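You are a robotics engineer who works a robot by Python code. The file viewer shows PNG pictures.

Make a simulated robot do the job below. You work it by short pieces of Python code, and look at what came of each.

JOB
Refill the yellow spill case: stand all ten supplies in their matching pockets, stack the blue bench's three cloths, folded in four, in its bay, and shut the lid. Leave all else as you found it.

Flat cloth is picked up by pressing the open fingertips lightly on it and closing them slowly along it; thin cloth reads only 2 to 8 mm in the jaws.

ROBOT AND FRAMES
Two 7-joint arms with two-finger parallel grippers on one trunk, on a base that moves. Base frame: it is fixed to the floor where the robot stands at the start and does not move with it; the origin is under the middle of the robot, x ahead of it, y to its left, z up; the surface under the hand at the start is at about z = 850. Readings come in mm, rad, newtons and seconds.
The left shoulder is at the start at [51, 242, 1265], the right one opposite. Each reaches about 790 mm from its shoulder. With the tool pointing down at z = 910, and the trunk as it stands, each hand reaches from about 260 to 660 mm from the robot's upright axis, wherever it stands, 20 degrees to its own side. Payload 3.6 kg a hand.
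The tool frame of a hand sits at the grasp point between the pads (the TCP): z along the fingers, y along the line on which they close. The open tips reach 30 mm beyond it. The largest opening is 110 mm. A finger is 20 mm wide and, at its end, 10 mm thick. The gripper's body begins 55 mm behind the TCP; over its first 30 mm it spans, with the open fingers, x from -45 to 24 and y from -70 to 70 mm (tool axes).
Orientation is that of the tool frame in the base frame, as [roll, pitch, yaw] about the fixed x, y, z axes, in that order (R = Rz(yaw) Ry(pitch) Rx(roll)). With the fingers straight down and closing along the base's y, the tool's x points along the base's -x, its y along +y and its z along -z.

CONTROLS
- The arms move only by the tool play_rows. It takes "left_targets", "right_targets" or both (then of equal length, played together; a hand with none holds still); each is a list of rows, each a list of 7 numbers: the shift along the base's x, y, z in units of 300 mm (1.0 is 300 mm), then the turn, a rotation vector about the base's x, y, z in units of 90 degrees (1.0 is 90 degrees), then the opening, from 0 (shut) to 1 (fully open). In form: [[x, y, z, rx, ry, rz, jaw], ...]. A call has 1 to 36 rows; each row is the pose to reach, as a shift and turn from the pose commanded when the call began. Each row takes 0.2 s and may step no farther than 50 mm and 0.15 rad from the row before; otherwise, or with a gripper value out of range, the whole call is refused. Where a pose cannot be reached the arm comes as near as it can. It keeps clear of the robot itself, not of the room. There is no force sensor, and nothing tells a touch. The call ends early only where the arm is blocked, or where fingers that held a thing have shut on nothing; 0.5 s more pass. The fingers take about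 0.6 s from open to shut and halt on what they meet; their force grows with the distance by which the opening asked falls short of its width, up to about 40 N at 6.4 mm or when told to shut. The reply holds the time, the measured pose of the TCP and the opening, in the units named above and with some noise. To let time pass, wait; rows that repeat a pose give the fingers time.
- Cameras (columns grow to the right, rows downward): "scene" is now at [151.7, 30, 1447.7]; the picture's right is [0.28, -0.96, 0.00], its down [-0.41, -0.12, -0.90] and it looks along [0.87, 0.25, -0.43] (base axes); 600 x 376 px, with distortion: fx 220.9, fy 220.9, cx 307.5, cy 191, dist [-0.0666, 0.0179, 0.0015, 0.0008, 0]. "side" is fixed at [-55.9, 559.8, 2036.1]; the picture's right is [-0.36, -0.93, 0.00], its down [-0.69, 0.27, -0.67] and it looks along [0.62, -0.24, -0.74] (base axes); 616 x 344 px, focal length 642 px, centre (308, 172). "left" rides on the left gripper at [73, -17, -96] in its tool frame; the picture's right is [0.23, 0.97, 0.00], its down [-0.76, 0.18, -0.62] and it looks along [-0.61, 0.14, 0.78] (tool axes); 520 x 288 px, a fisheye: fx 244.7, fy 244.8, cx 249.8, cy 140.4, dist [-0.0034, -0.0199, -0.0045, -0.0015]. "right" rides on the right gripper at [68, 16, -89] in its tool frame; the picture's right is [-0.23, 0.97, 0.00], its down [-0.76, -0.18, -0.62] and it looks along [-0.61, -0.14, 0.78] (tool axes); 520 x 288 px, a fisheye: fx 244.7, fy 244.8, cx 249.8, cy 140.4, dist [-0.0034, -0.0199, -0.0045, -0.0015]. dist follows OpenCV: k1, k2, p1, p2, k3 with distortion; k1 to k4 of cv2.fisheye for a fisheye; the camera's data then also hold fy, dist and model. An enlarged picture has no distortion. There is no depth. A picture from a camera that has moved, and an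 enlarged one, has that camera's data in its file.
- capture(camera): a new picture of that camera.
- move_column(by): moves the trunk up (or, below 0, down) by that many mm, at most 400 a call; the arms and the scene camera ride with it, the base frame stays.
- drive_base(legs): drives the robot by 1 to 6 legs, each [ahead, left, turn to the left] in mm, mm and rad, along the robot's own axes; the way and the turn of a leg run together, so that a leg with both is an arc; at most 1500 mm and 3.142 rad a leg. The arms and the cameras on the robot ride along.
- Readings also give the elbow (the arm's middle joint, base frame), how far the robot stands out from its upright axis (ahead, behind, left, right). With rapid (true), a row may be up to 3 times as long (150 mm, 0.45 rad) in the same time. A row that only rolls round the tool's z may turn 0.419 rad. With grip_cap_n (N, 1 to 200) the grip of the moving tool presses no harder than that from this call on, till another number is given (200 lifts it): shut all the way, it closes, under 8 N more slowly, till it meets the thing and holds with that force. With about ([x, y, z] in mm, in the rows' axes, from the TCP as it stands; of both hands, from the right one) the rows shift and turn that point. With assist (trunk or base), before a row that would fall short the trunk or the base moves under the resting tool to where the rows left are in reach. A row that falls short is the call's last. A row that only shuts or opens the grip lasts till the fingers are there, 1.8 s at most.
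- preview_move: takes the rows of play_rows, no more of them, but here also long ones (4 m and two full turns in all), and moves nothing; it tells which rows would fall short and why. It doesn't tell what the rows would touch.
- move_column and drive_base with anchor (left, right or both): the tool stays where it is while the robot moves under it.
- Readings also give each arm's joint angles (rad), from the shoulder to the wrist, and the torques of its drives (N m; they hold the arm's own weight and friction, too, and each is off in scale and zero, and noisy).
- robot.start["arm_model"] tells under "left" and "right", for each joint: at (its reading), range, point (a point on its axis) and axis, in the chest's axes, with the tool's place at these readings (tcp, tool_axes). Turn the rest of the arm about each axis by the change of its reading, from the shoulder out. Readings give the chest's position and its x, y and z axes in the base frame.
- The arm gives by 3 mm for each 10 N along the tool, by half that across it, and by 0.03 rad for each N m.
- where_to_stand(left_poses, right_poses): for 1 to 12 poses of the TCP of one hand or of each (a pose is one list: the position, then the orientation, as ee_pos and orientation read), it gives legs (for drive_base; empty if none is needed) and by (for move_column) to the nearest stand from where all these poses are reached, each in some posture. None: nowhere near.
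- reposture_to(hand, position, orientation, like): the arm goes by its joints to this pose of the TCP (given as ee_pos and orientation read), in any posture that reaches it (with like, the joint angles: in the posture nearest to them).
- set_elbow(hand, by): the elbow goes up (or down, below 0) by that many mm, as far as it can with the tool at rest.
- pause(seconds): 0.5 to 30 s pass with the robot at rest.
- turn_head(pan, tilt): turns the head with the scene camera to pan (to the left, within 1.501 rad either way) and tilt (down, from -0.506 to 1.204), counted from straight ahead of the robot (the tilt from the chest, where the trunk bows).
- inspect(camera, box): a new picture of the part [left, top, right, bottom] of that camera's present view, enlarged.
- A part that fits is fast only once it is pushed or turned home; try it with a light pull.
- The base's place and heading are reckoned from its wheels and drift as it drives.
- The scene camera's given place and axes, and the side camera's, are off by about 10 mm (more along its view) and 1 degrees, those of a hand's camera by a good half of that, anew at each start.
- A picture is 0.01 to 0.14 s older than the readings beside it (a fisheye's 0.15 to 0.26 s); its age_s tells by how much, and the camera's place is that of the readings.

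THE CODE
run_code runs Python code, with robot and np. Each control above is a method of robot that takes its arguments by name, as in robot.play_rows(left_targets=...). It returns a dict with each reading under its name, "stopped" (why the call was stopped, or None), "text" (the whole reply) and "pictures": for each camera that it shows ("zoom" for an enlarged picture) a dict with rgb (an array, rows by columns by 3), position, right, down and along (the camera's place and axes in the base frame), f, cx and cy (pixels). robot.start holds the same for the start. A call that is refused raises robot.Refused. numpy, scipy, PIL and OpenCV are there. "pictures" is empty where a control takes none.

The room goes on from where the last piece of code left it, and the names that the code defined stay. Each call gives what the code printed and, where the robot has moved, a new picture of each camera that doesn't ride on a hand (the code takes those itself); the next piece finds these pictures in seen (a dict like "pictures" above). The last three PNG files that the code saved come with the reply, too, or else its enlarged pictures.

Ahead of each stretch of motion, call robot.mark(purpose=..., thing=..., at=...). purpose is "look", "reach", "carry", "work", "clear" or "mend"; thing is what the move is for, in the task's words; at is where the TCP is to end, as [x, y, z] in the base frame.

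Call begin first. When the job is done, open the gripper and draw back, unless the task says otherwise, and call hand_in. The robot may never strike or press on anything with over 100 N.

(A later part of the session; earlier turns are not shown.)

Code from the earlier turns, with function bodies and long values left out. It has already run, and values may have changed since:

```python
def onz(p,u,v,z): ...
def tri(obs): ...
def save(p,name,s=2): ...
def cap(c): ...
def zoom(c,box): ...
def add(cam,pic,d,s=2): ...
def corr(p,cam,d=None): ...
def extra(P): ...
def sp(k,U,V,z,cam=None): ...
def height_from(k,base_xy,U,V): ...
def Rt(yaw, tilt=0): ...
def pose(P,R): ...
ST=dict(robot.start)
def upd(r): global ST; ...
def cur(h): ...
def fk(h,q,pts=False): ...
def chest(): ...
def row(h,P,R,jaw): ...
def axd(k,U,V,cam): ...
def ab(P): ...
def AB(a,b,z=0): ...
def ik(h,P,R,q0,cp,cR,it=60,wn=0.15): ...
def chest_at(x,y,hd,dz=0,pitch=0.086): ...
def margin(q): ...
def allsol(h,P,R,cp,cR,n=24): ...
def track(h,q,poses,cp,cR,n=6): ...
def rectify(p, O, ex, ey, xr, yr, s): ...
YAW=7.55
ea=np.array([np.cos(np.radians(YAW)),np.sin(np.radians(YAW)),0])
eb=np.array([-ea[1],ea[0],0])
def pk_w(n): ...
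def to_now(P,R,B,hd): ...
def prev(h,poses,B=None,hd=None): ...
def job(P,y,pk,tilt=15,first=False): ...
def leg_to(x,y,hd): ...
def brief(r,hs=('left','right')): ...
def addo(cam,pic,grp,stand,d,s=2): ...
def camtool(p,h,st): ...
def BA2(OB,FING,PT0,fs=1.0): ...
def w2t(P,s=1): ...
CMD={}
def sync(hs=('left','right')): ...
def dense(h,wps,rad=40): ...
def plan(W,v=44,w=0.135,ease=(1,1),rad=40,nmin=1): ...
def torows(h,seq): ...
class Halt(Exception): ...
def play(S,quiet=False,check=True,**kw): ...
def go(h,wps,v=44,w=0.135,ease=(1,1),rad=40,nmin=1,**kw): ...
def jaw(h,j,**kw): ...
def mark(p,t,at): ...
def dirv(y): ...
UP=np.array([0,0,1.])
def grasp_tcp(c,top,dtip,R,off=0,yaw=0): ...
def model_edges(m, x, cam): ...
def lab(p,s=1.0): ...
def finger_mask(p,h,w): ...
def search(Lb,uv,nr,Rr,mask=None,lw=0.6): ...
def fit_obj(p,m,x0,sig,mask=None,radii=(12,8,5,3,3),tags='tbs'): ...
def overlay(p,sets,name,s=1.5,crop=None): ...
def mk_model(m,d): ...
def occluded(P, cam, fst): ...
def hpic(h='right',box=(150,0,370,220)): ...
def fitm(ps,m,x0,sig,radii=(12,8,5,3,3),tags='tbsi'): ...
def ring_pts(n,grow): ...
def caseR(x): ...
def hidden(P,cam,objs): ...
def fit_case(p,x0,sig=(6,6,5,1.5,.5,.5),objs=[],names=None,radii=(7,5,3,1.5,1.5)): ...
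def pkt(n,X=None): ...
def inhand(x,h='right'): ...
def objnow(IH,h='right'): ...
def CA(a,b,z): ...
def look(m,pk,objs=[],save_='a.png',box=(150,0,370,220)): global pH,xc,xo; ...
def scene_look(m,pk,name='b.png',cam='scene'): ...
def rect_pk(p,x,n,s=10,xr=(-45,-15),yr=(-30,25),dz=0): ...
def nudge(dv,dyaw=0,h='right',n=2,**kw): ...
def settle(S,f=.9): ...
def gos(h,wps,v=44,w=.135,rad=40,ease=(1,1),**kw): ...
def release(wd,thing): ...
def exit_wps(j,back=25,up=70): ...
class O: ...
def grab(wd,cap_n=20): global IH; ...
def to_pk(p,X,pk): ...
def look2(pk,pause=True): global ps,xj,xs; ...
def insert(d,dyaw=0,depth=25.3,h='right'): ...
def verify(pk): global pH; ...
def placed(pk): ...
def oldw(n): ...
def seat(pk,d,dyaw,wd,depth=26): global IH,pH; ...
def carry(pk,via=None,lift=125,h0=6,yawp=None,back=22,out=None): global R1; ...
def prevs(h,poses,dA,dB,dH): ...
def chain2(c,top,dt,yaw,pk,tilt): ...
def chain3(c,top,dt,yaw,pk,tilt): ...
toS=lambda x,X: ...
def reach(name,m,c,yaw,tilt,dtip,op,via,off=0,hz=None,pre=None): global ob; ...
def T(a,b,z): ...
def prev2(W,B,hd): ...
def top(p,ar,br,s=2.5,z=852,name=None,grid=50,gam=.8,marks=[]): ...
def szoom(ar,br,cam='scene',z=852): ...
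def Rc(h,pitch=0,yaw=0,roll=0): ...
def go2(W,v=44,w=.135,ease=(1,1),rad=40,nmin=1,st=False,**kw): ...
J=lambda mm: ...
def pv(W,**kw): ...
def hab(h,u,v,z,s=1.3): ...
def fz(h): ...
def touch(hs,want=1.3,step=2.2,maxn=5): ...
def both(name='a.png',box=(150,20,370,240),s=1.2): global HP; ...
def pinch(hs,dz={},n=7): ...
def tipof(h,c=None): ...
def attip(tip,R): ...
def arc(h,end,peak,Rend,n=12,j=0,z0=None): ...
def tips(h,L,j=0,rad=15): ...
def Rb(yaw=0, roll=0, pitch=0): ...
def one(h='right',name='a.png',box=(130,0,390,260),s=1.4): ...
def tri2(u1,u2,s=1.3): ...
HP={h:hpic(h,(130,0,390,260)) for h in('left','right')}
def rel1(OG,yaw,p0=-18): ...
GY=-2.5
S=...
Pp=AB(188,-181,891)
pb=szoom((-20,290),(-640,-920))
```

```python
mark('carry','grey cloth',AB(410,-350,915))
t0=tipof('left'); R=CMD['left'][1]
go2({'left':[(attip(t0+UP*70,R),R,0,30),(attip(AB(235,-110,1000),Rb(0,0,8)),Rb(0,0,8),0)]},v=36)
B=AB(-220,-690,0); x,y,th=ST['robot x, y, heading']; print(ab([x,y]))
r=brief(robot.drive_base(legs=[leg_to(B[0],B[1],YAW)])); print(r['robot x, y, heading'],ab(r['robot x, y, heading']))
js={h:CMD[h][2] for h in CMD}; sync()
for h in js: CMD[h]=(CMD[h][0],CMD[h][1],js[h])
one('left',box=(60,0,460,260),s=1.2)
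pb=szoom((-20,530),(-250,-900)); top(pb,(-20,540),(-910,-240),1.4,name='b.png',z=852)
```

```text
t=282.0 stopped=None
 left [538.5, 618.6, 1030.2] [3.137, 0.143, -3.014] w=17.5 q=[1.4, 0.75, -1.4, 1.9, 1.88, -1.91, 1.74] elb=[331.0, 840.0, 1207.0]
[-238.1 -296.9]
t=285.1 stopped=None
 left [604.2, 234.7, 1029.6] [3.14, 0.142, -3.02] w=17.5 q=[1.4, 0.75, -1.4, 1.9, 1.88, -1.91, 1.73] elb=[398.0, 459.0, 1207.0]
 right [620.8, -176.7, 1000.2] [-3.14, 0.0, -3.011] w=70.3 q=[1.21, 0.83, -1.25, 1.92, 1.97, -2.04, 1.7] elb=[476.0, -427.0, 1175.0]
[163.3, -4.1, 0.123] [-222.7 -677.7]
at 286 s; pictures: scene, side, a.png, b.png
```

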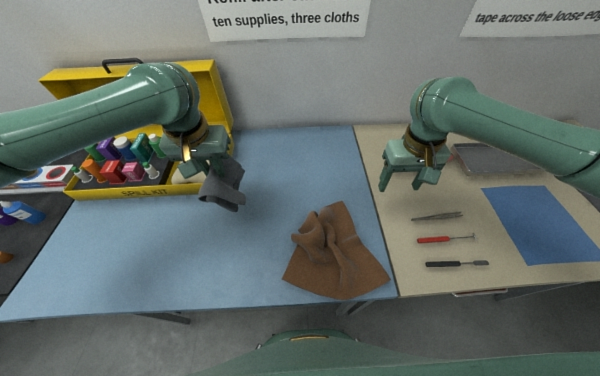

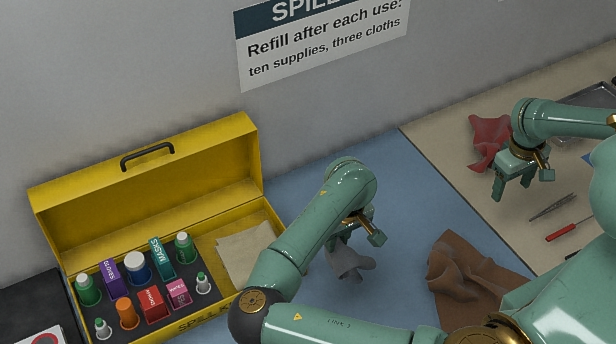

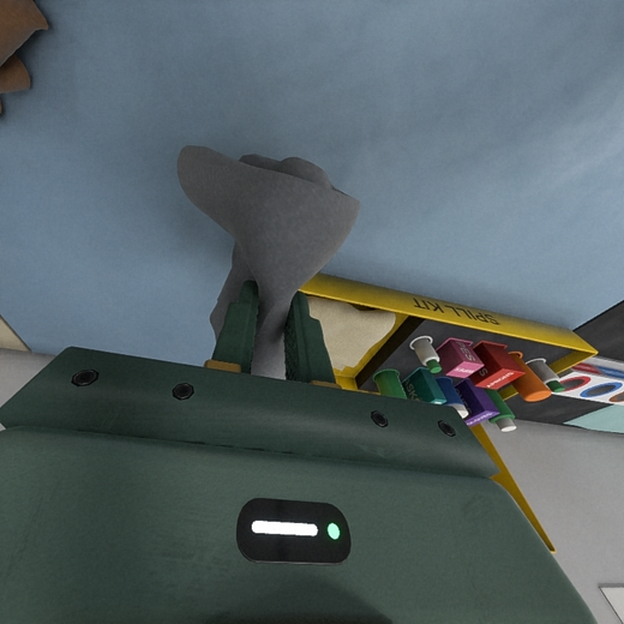

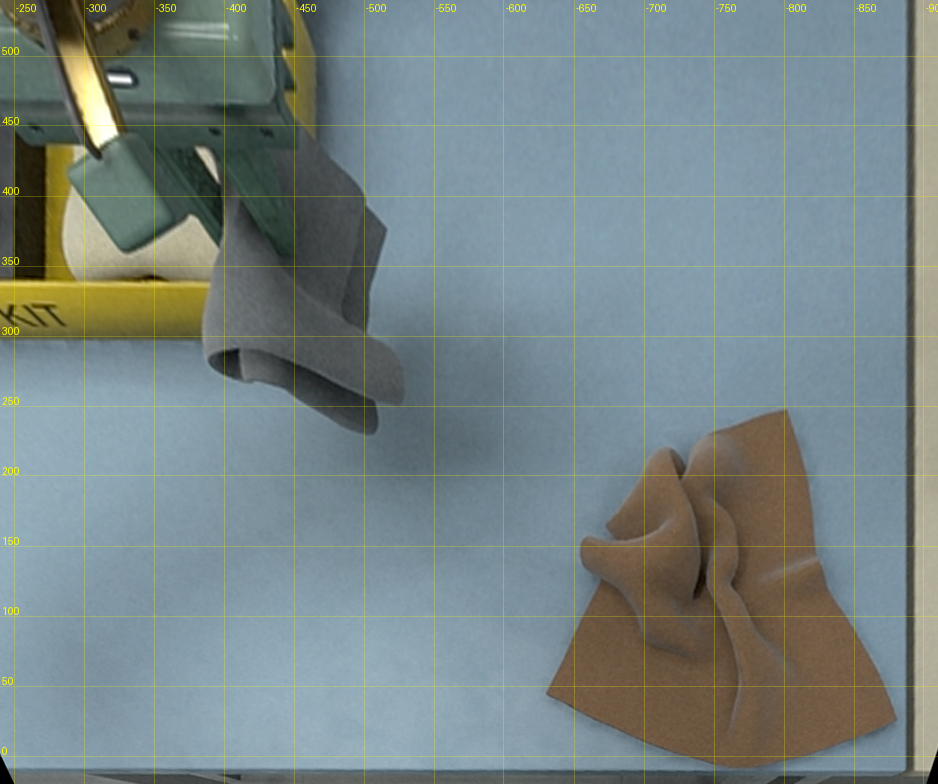

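```python
print('case corners, left hand frame',[hab('left',u,v,z,1.2) for u,v,z in[(301,291,897),(599,351,897),(399,316,882)]])
W={'left':tips('left',[(340,-450,1005,Rb(0,-15,10)),(404,-420,985,Rb(0,-28,13))],rad=30)}; print(pv(W))
go2(W,v=34,st=True); upd(robot.pause(seconds=.5)); one('left',box=(100,0,420,260),s=1.3)
pb=szoom((290,540),(-250,-480),z=920); save(pb,'b.png',1.2)
p2=szoom((290,540),(-250,-480),'side',z=900); save(p2,'c.png',1.2)
```

```text
case corners, left hand frame [array([ 306.2, -456.9]), array([301.7, -18.4]), array([ 322.5, -314.2])]
(6, 'every row is in reach')
t=287.7 stopped=None
 left [742.0, 347.6, 1010.1] [-2.646, 0.202, -2.902] w=17.5 q=[1.22, 0.68, -1.02, 1.06, 1.99, -1.51, 0.73] elb=[398.0, 445.0, 1170.0]
at 288 s; pictures: scene, side, a.png, b.png, c.png
```

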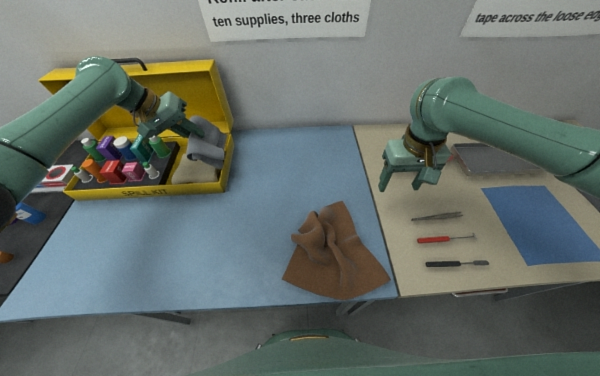

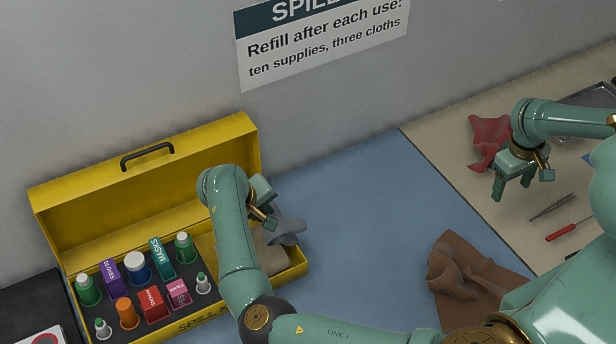

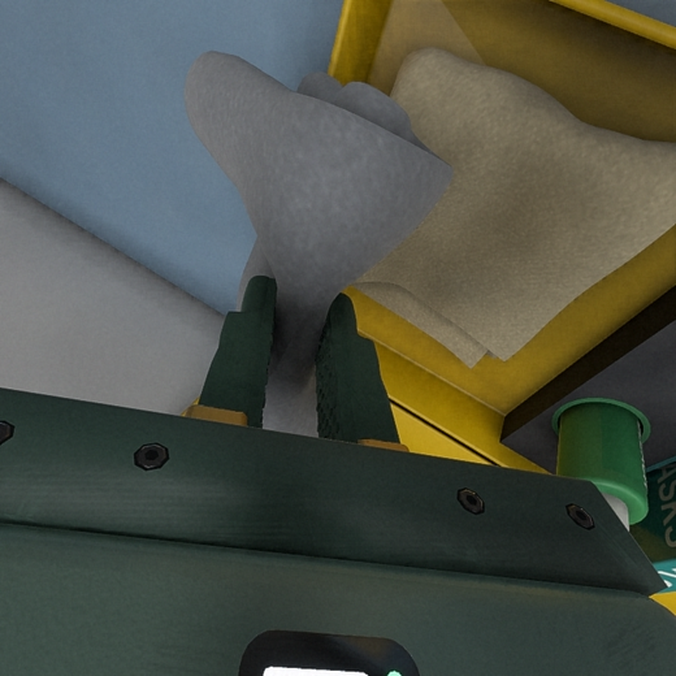

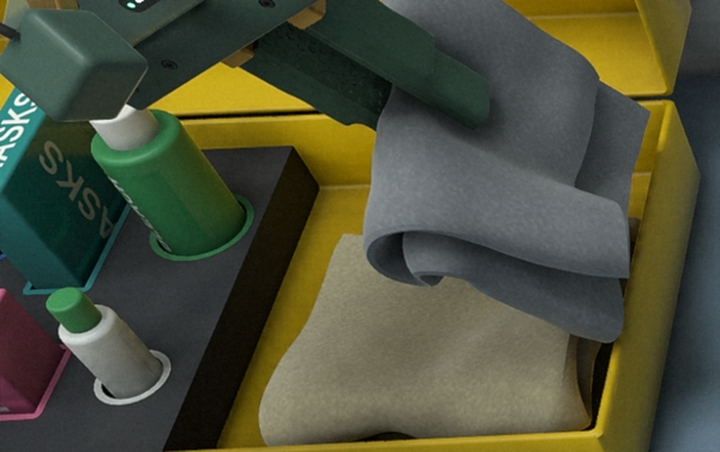

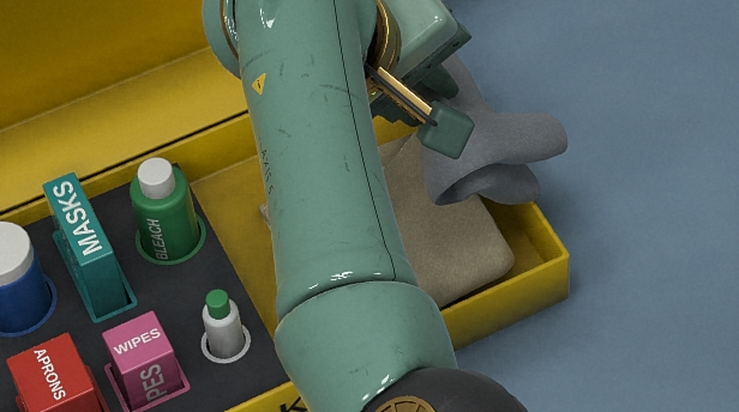

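```python
p1=pb
print('case FR top',tri2((603,438),(569,252),1.2),'wR cap',tri2((66,300),(218,298),1.2))
print('top near right',tri2((626,238),(565,142),1.2),'low near right',tri2((615,322),(535,188),1.2),'spine near',tri2((372,255),(432,192),1.2),'beige NR',tri2((585,425),(512,268),1.2))
q=dict(p1); p=HP['left']
for uh,us in[((205,55),(626,238)),((315,75),(612,325)),((452,172),(368,250)),((262,277),(487,122)),((430,50),(585,425))]:
    X,e=tri([(p,uh[0]/1.3,uh[1]/1.3),(q,us[0]/1.2,us[1]/1.2)]); print(ab(X),X[2].round(),e)
print('far corners',[ (ab(onz(p1,u/1.2,v/1.2,z)),z) for u,v in[(648,112),(598,82)] for z in(930,960)])
```

```text
case FR top (array([ 307.9, -460.8]), np.float64(891.4), [3.8, 3.8]) wR cap (array([ 363.7, -245. ]), np.float64(927.1), [1.6, 1.6])
top near right (array([ 352.6, -481.5]), np.float64(952.8), [1.9, 1.9]) low near right (array([ 357. , -461.9]), np.float64(904.7), [1.7, 1.7]) spine near (array([ 349.9, -386.4]), np.float64(958.5), [2.3, 2.3]) beige NR (array([ 340.7, -435. ]), np.float64(854.7), [0.5, 0.5])
[ 347.8 -485.2] 960.0 [0.3, 0.3]
[ 349.5 -465.2] 912.0 [2.7, 2.7]
[ 344.3 -390.4] 966.0 [2.0, 2.0]
[ 393.1 -432.6] 987.0 [3.5, 3.5]
[ 336.7 -437.3] 859.0 [0.3, 0.3]
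far corners [(array([ 458. , -468.3]), 930), (array([ 421.8, -482.7]), 960), (array([ 480.4, -442.3]), 930), (array([ 442.7, -458.4]), 960)]
at 288 s; pictures: none, as the robot has not moved
```

```python
mark('carry','grey cloth',AB(397,-351,910))
go2({'left':tips('left',[(404,-396,972,Rb(0,-28,13)),(404,-390,950,Rb(0,-26,13)),(404,-374,924,Rb(0,-19,13)),(404,-360,901,Rb(0,-9,13)),(404,-351,882,Rb(0,0,13))],rad=10)},v=20,st=True)
print(cur('left')[0]-CMD['left'][0])
one('left',box=(100,0,420,260),s=1.2)
pb=szoom((290,540),(-250,-480),z=890); save(pb,'b.png',1.2)
```

```text
t=290.6 stopped=None
 left [735.0, 400.7, 915.8] [-3.126, 0.23, -3.011] w=16.3 q=[1.18, 0.61, -1.19, 0.96, 1.55, -1.43, 0.74] elb=[408.0, 424.0, 1151.0]
[ 0.1 -0.5  4.6]
at 291 s; pictures: scene, side, a.png, b.png
```

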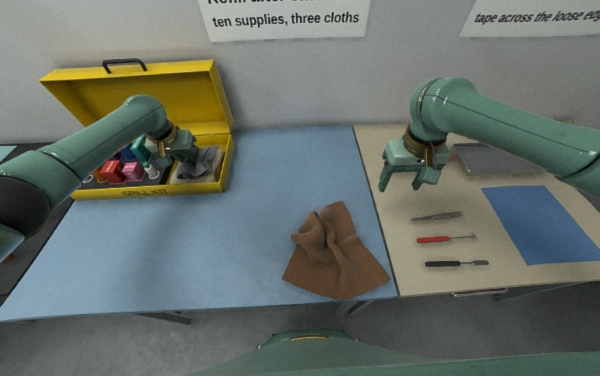

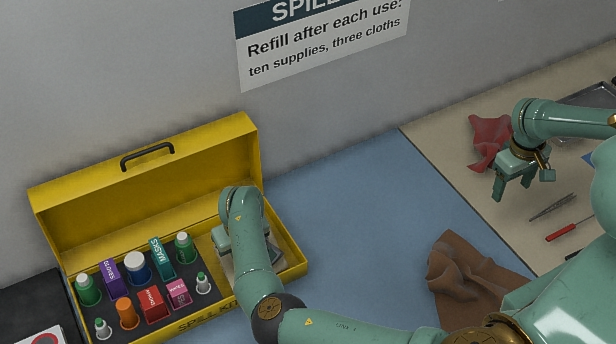

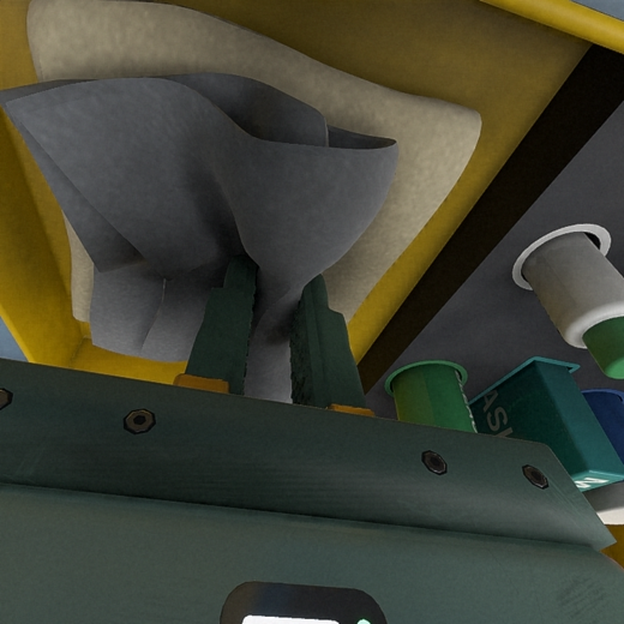

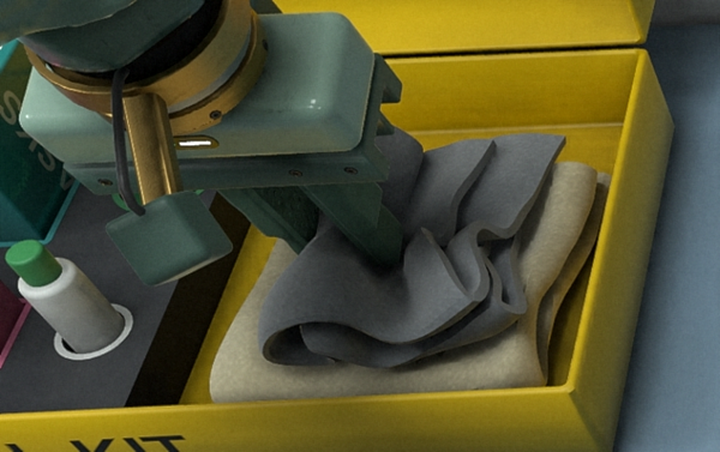

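```python
mark('clear','grey cloth',AB(340,-400,1020))
R=Rb(0,0,13)
S={'left':[(attip(AB(404,b,z),R),R,J(w)) for b,z,w in[(-349,884,22),(-346,884,34),(-343,885,46),(-340,887,58),(-340,895,66),(-342,920,66),(-350,955,66)]]}
play(S,quiet=True)
go2({'left':tips('left',[(360,-400,1000,R)],j=J(60))},v=36,ease=(0,1),st=True); upd(robot.pause(seconds=.5))
one('left',box=(140,0,460,240),s=1.3)
pb=szoom((290,540),(-250,-480),z=880); save(pb,'b.png',1.2)
p2=szoom((290,540),(-250,-480),'side',z=880); save(p2,'c.png',1.2)
```

```text
t=293.6 stopped=None
 left [697.7, 347.6, 1028.9] [3.141, 0.232, -3.006] w=59.3 q=[1.34, 0.77, -1.24, 1.46, 1.74, -1.77, 1.22] elb=[392.0, 463.0, 1198.0]
at 294 s; pictures: scene, side, a.png, b.png, c.png
```

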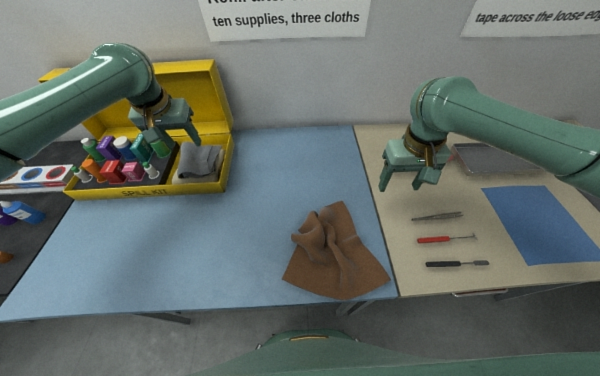

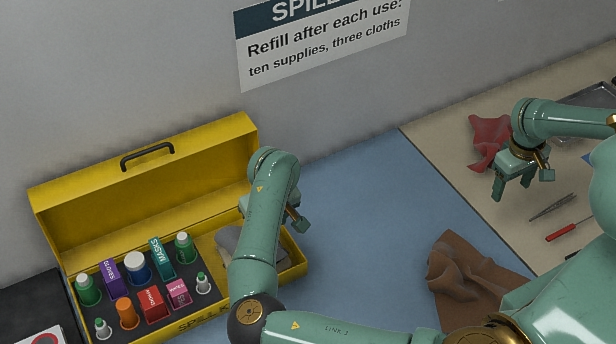

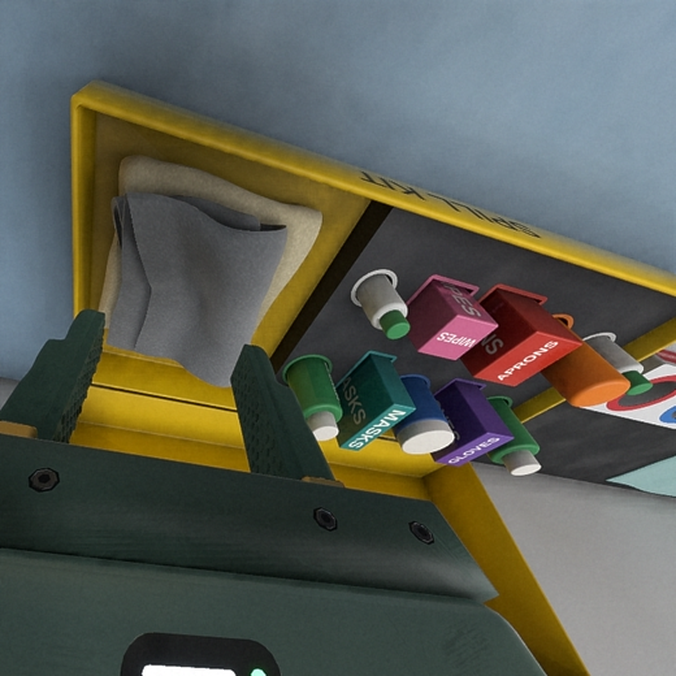

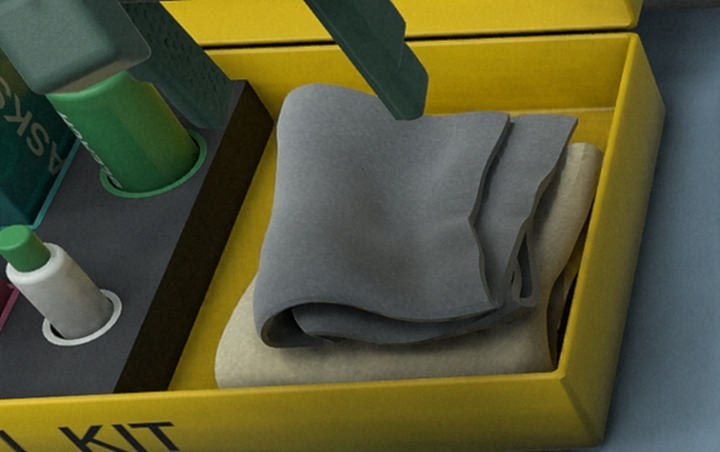

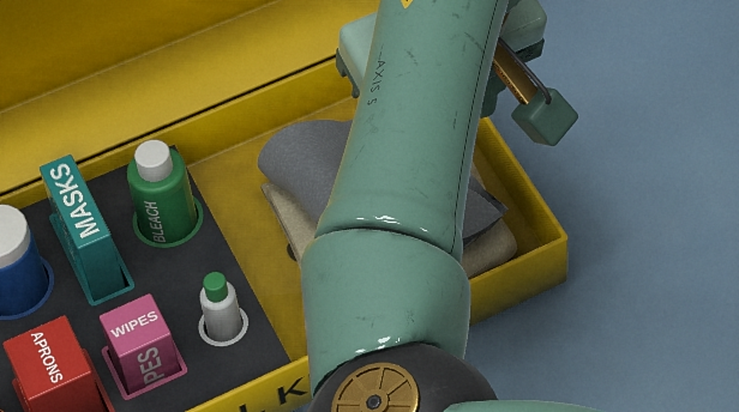

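```python
BY={'left':-25.5,'right':24}
PB={'left':AB(61,-668,0),'right':AB(47,-840,0)}
W={'left':[(AB(200,-560,1010),Rc('left',0,30),J(50)),(PB['left']+UP*968+ea*10+eb*10,Rc('left',0,BY['left']),J(40),25),(PB['left']+UP*925,Rc('left',0,BY['left']),J(40))],
   'right':[(AB(140,-880,1000),Rc('right',0,-30),J(55)),(PB['right']+UP*968+ea*10-eb*5,Rc('right',0,BY['right']),J(40),25),(PB['right']+UP*925,Rc('right',0,BY['right']),J(40))]}
print(pv(W)); mark('reach','brown cloth',PB['right']+UP*884)
go2(W,st=True); upd(robot.pause(seconds=.5))
HP={h:hpic(h,(130,0,390,260)) for h in('left','right')}
A=top(HP['left'],(-5,115),(-725,-605),4,z=854,grid=20); B_=top(HP['right'],(-5,115),(-895,-775),4,z=853,grid=20)
save(np.hstack([np.array(A),np.array(B_)]),'a.png',1)
```

```text
(18, 'every row is in reach')
t=298.4 stopped=None
 left [443.2, 43.7, 924.8] [-3.136, -0.002, 1.26] w=39.5 q=[1.06, 0.29, -1.54, 2.06, 1.72, -2.11, 0.44] elb=[428.0, 331.0, 1093.0]
 right [452.2, -128.6, 924.9] [3.142, -0.002, -1.023] w=41.8 q=[0.76, 0.76, -1.24, 2.37, 1.67, -2.2, 0.21] elb=[423.0, -414.0, 1078.0]
at 299 s; pictures: scene, side, a.png
```

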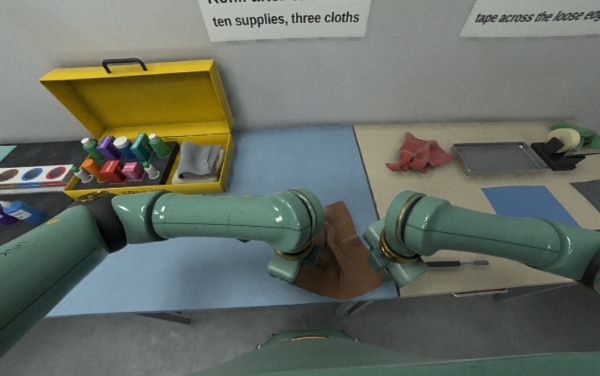

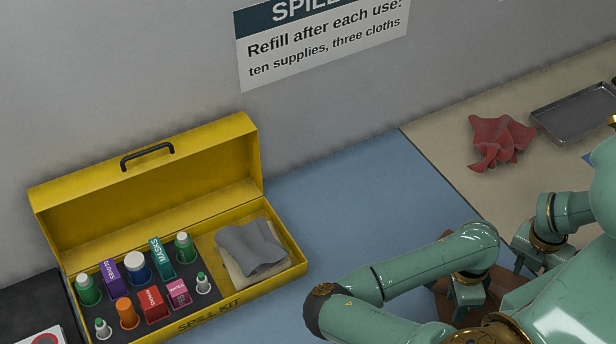

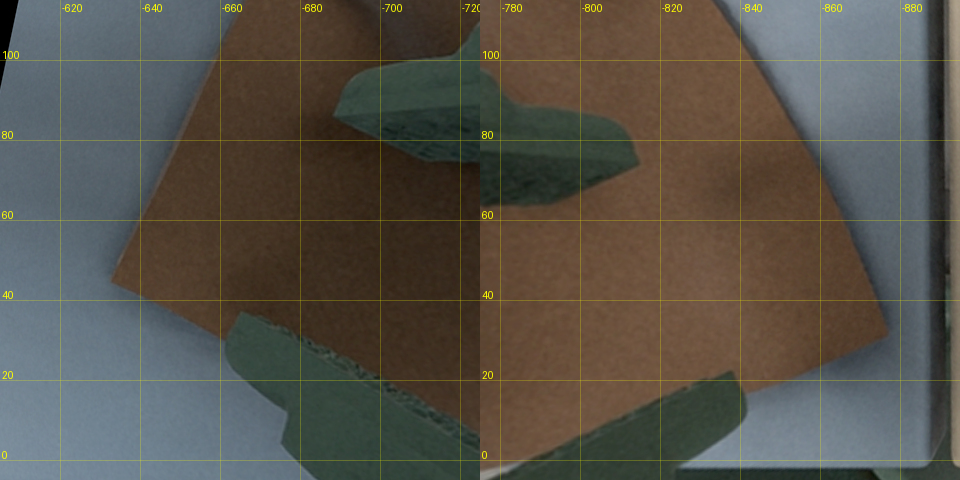

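```python
BY={'left':-27,'right':22}; PB={'left':AB(54.5,-666,883),'right':AB(44,-845,882.5)}
go2({h:[(PB[h]+UP*14,Rc(h,0,BY[h]),J(42),5),(PB[h],Rc(h,0,BY[h]),J(42))] for h in PB},v=16,quiet=True)
touch(['left','right'],want=1.8)
pinch(['left','right']); both(s=1.0)
```

```text
{'left': (np.float64(883.0), np.float64(2.8), [6.9, -1.3, 3.1, 2.6]), 'right': (np.float64(882.5), np.float64(2.2), [6.0, 2.3, 2.8, 3.8])}
t=308.0 stopped=None
 left [436.8, 44.1, 885.8] [3.14, -0.003, 1.233] w=6.5 q=[0.96, 0.3, -1.57, 2.01, 1.57, -2.04, 0.33] elb=[408.0, 332.0, 1069.0]
 right [449.2, -134.0, 884.5] [-3.134, 0.002, -1.056] w=6.1 q=[0.63, 0.77, -1.23, 2.29, 1.46, -2.08, 0.08] elb=[398.0, -420.0, 1062.0]
at 308 s; pictures: scene, side, a.png
```

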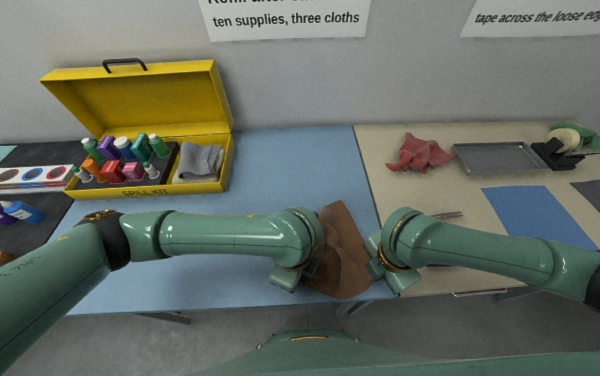

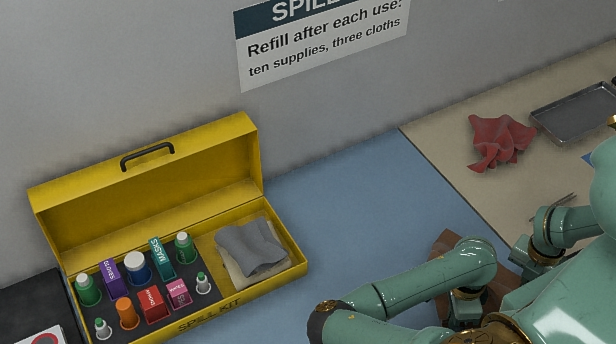

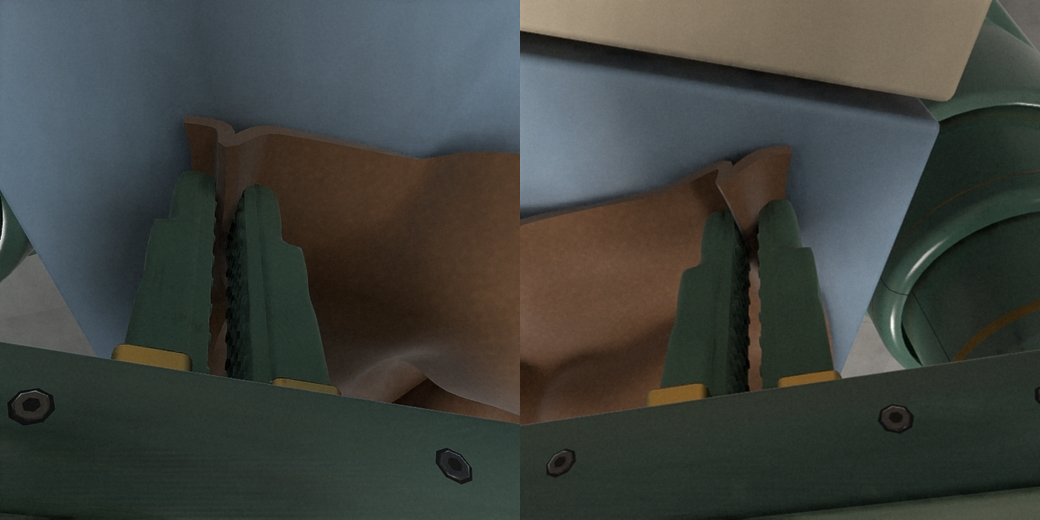

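```python
def pair(a,bc,z,sp_,p_=0,f=0,j=0,rad=40):
    return {h:(attip(AB(a+(0 if h=='left' else 3),bc+s*sp_/2,z),Rc(h,p_,BY[h]*f)),Rc(h,p_,BY[h]*f),j,rad) for h,s in(('left',1),('right',-1))}
def pairs(L): 
    Q=[pair(*l) for l in L]; return {h:[q[h] for q in Q] for h in('left','right')}
W=pairs([(75,-752,920,192,0,.55),(125,-735,1020,208,0,.1),(185,-705,1105,210,0,0),(225,-690,1120,210,0,0)])
print(pv(W,v=34)); mark('work','brown cloth',W['right'][-1][0])
go2(W,v=34,st=True); upd(robot.pause(seconds=.6))
pb=corr(zoom('scene',[210,90,430,270]),'scene'); save(pb,'a.png',1.5)
p2=corr(zoom('side',[340,120,616,344]),'side'); save(p2,'b.png',1.3)
```

```text
(12, 'every row is in reach')
t=311.1 stopped=None
 left [594.7, 147.5, 1150.2] [-3.138, 0.0, 1.702] w=5.3 q=[1.66, 0.48, -1.34, 1.75, 2.44, -2.26, 0.54] elb=[455.0, 392.0, 1274.0]
 right [624.9, -60.1, 1149.9] [-3.142, 0.0, -1.44] w=5.3 q=[1.58, 0.48, -1.24, 1.74, 2.47, -2.4, 0.58] elb=[543.0, -324.0, 1254.0]
at 312 s; pictures: scene, side, a.png, b.png
```

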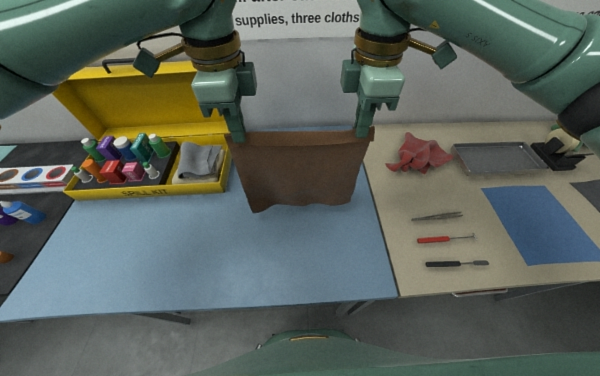

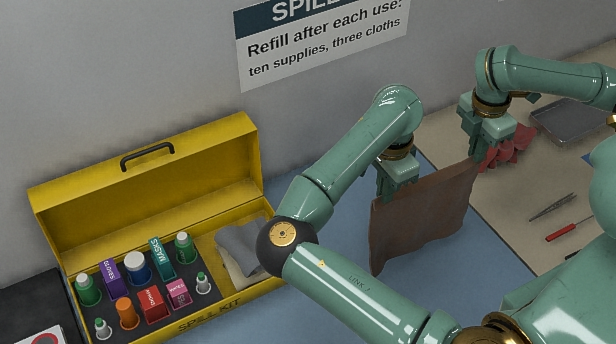

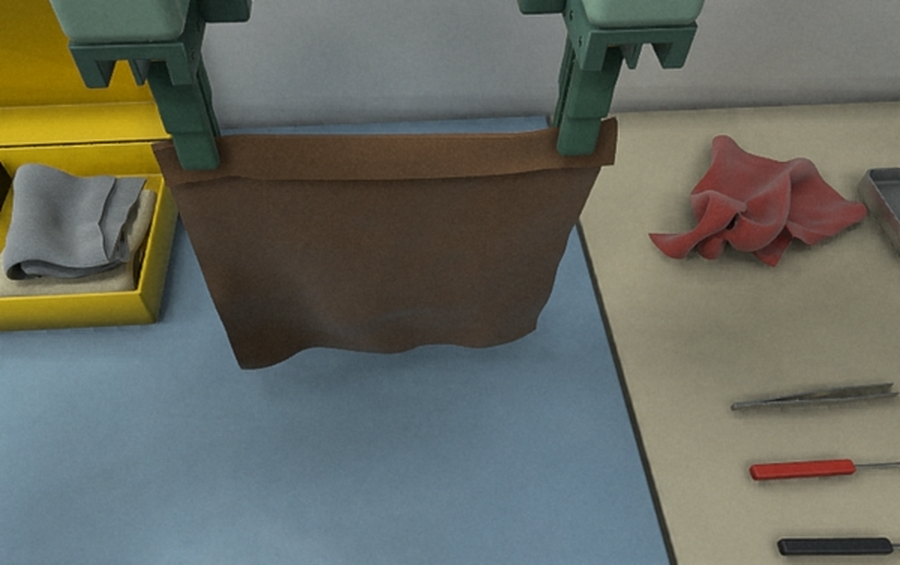

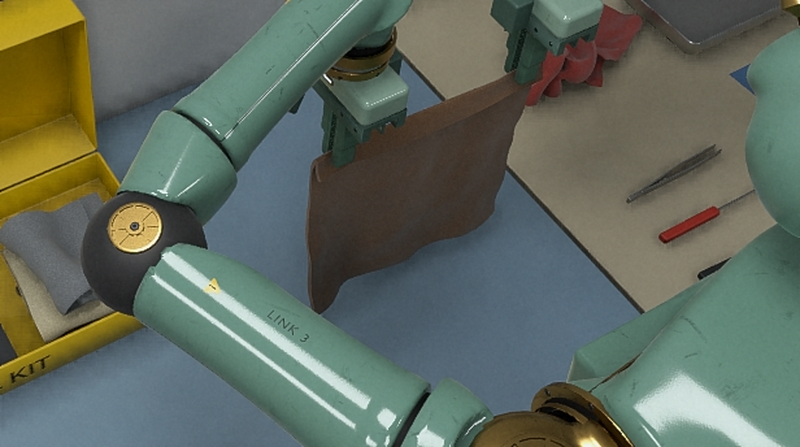

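```python
W=pairs([(285,-690,1112,210),(245,-690,1080,210),(190,-690,1040,210),(135,-690,995,210),(85,-690,953,210)])
print(pv(W,v=28)); mark('work','brown cloth',W['right'][-1][0])
go2(W,v=28,st=True); upd(robot.pause(seconds=.5))
pb=szoom((40,300),(-530,-850)); top(pb,(40,300),(-850,-530),2.3,name='a.png')
both(name='b.png',box=(60,0,460,260),s=1.1)
```

```text
(12, 'every row is in reach')
t=317.9 stopped=None
 left [455.4, 129.0, 983.3] [-3.138, 0.002, 1.705] w=5.3 q=[1.21, 0.58, -1.46, 2.26, 1.91, -2.09, 0.79] elb=[414.0, 415.0, 1149.0]
 right [485.9, -78.4, 983.2] [-3.141, -0.004, -1.44] w=5.3 q=[1.15, 0.61, -1.39, 2.26, 1.92, -2.16, 0.76] elb=[498.0, -365.0, 1137.0]
at 318 s; pictures: scene, side, a.png, b.png
```

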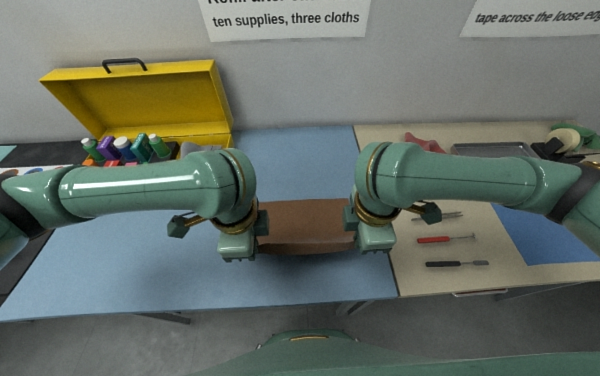

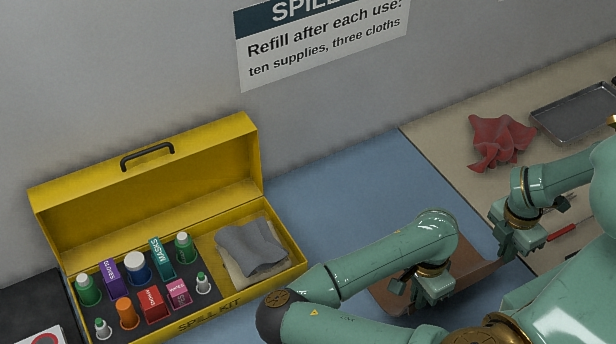

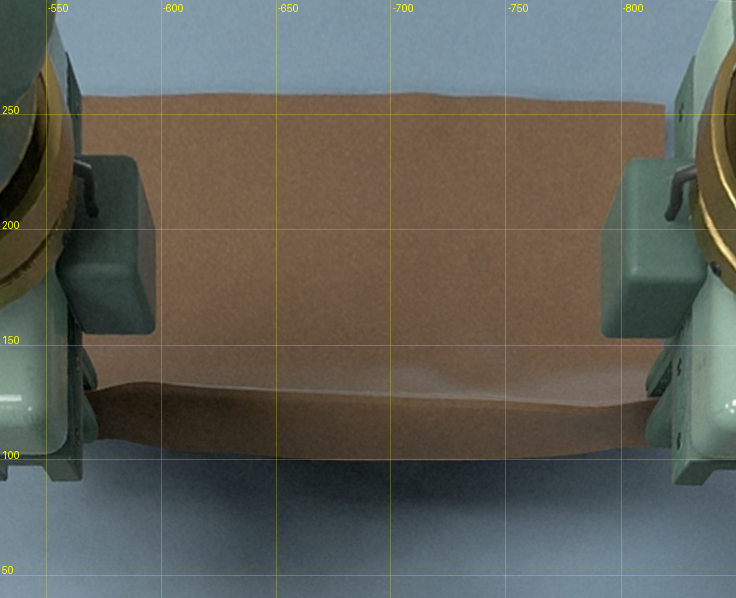

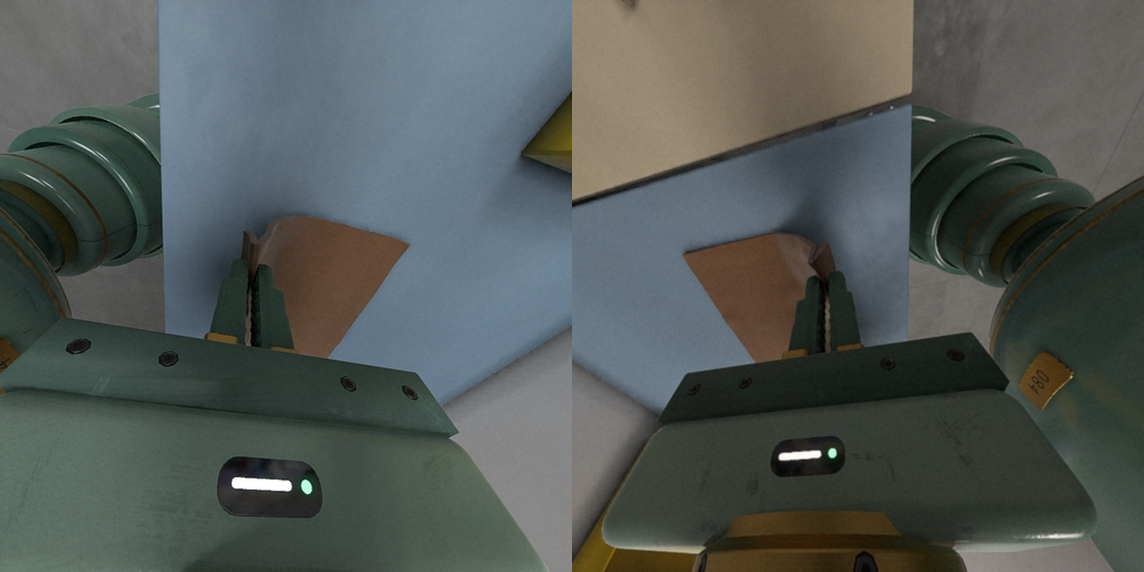

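```python
cl,cr=hab('left',410,244,854,1.1),hab('right',684-572,255,854,1.1); print(cl,cr)
OG={'left':(cl[0]-50,cl[1]-25,854),'right':(cr[0]-50,cr[1]+25,853.5)}; print(OG)
W={}
for h,o in OG.items():
    a0,b0=ab(tipof(h)); W[h]=tips(h,[(a0+(o[0]-a0)*f,b0+(o[1]-b0)*f,o[2]+z,Rc(h,p_)) for f,z,p_ in[(.22,90,-7),(.55,72,-17),(.83,46,-27),(1,20,-33)]])
print(pv(W,v=24)); mark('work','brown cloth',W['right'][-1][0])
go2(W,v=24,st=True)
pb=szoom((90,300),(-530,-850)); top(pb,(90,300),(-850,-530),2.3,name='a.png')
both(name='b.png',box=(130,0,390,240),s=1.0)
```

```text
[ 261.3 -557.3] [ 260.3 -814.4]
{'left': (np.float64(211.28332552021243), np.float64(-582.2651544319697), 854), 'right': (np.float64(210.3119502811137), np.float64(-789.4179220407914), 853.5)}
(9, 'every row is in reach')
t=320.8 stopped=None
 left [597.3, 150.6, 899.6] [-2.566, 0.004, 1.705] w=4.9 q=[1.18, 0.2, -1.36, 0.94, 2.34, -2.27, 0.01] elb=[455.0, 306.0, 1126.0]
 right [623.4, -54.9, 898.6] [2.566, 0.003, -1.44] w=5.3 q=[1.15, 0.18, -1.31, 0.93, 2.32, -2.32, 0.02] elb=[519.0, -236.0, 1121.0]
at 321 s; pictures: scene, side, a.png, b.png
```

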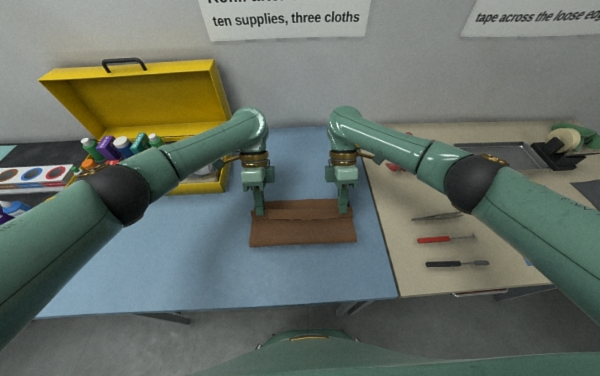

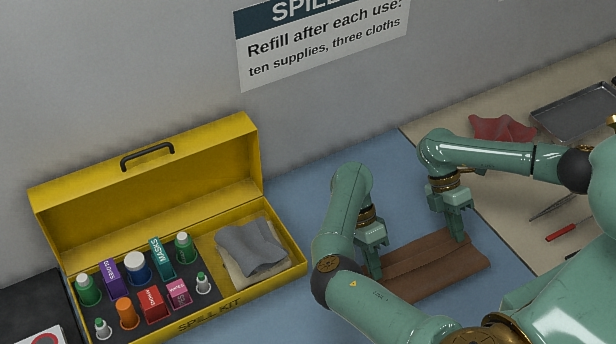

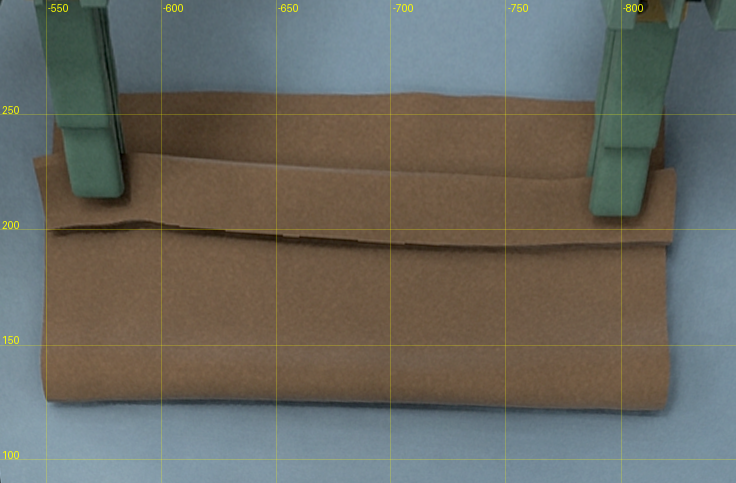

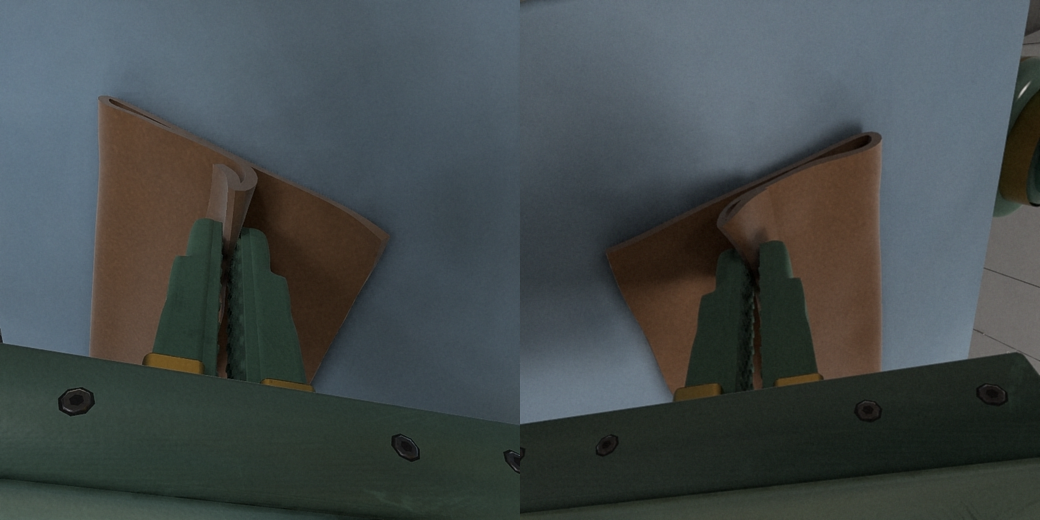

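```python
mark('clear','brown cloth',AB(215,-790,985))
S={h:[(attip(AB(o[0]+a,o[1],o[2]+z),Rc(h,p_)),Rc(h,p_),J(w)) for a,z,p_,w in[(0,32,-34,0),(2,35,-33,30),(10,42,-29,54),(18,56,-23,56),(16,80,-15,56),(0,105,-6,56)]] for h,o in OG.items()}
play(S); upd(robot.pause(seconds=.6))
pb=szoom((90,300),(-530,-850)); top(pb,(90,300),(-850,-530),2.3,name='a.png')
both(name='b.png',box=(130,0,390,240),s=1.0)
```

```text
Traceback (most recent call last):
  File "code110", line 4, in <module>
    play(S); upd(robot.pause(seconds=.6))
    ~~~~^^^
  File "code21", line 58, in play
    r=upd(robot.play_rows(**args,**kw))
          ~~~~~~~~~~~~~~~^^^^^^^^^^^^^
Refused: row 6 steps farther than a row can; nothing moved
at 321 s; pictures: scene, side
```

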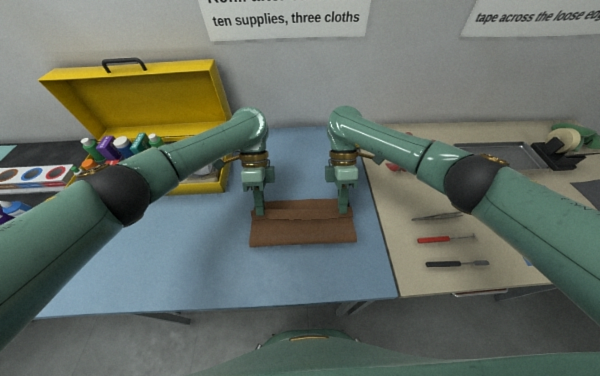

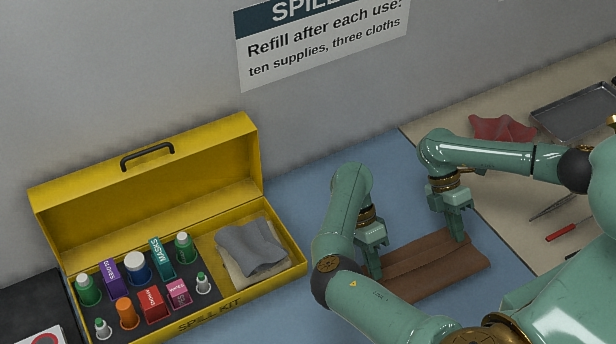

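```python
S={h:[(attip(AB(o[0]+a,o[1],o[2]+z),Rc(h,p_)),Rc(h,p_),J(w)) for a,z,p_,w in[(0,32,-34,0),(2,35,-33,30),(10,42,-29,54),(18,56,-23,56),(16,76,-16,56),(4,92,-9,56)]] for h,o in OG.items()}
play(S); upd(robot.pause(seconds=.6))
pb=szoom((90,300),(-530,-850)); top(pb,(90,300),(-850,-530),2.3,name='a.png')
both(name='b.png',box=(130,0,390,240),s=1.0)
```

```text
t=323.2 stopped=None
 left [588.3, 150.0, 976.6] [-2.986, 0.003, 1.702] w=56.2 q=[1.24, 0.45, -1.32, 1.63, 2.07, -2.12, 0.3] elb=[438.0, 381.0, 1152.0]
 right [616.1, -55.7, 975.4] [2.983, 0.001, -1.438] w=55.9 q=[1.19, 0.43, -1.26, 1.61, 2.07, -2.19, 0.3] elb=[520.0, -312.0, 1141.0]
at 324 s; pictures: scene, side, a.png, b.png
```

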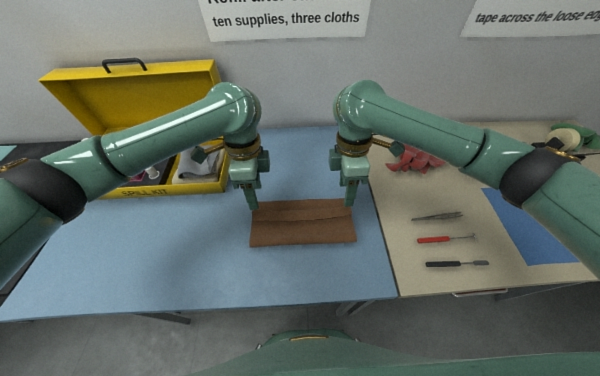

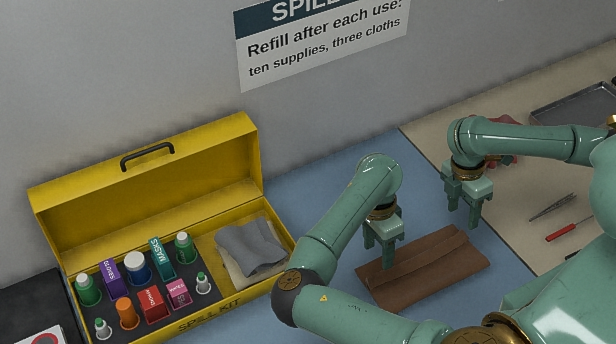

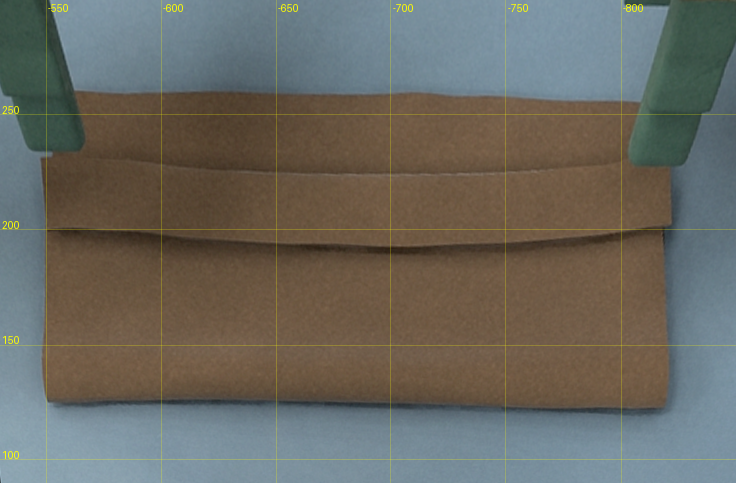

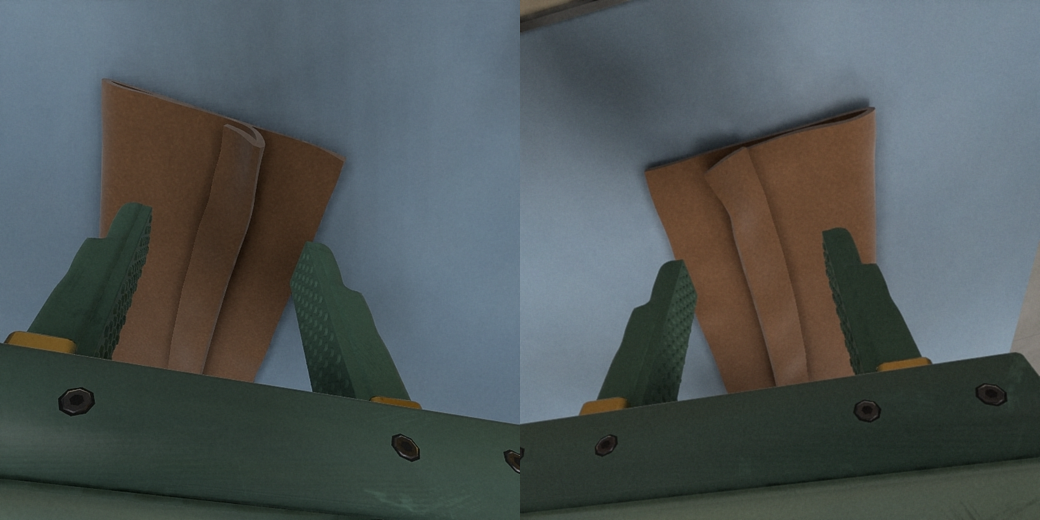

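```python
print([hab('left',u,v,862,1.0) for u,v in[(224,126),(203,220),(170,360)]],[hab('right',u-520,v,862,1.0) for u,v in[(748,148),(775,230),(806,370)]])
CF={'left':(180,-612,887),'right':(181,-757,886.5)}
W={h:[(AB(a+2,b+(8 if h=='left' else -8),930),Rc(h,5),J(10),15),(AB(a-4,b,z+14),Rc(h,9),J(4),5),(AB(a-4,b,z),Rc(h,9),J(4))] for h,(a,b,z) in CF.items()}
print(pv(W,v=24)); mark('mend','brown cloth',AB(177,-757,887))
go2(W,v=24,quiet=True); touch(['left','right'],want=1.5)
both(box=(130,0,390,240),s=1.0)
```

```text
[array([ 194.9, -558.4]), array([ 193.9, -612.5]), array([ 190.3, -738.1])] [array([ 201.1, -813.6]), array([ 195.8, -761.8]), array([ 194.3, -630.4])]
(6, 'every row is in reach')
{'left': (np.float64(887.0), np.float64(2.6), [8.0, -0.5, 3.7, 2.5]), 'right': (np.float64(886.5), np.float64(3.2), [8.8, 0.3, 3.5, 2.8])}
at 326 s; pictures: scene, side, a.png
```

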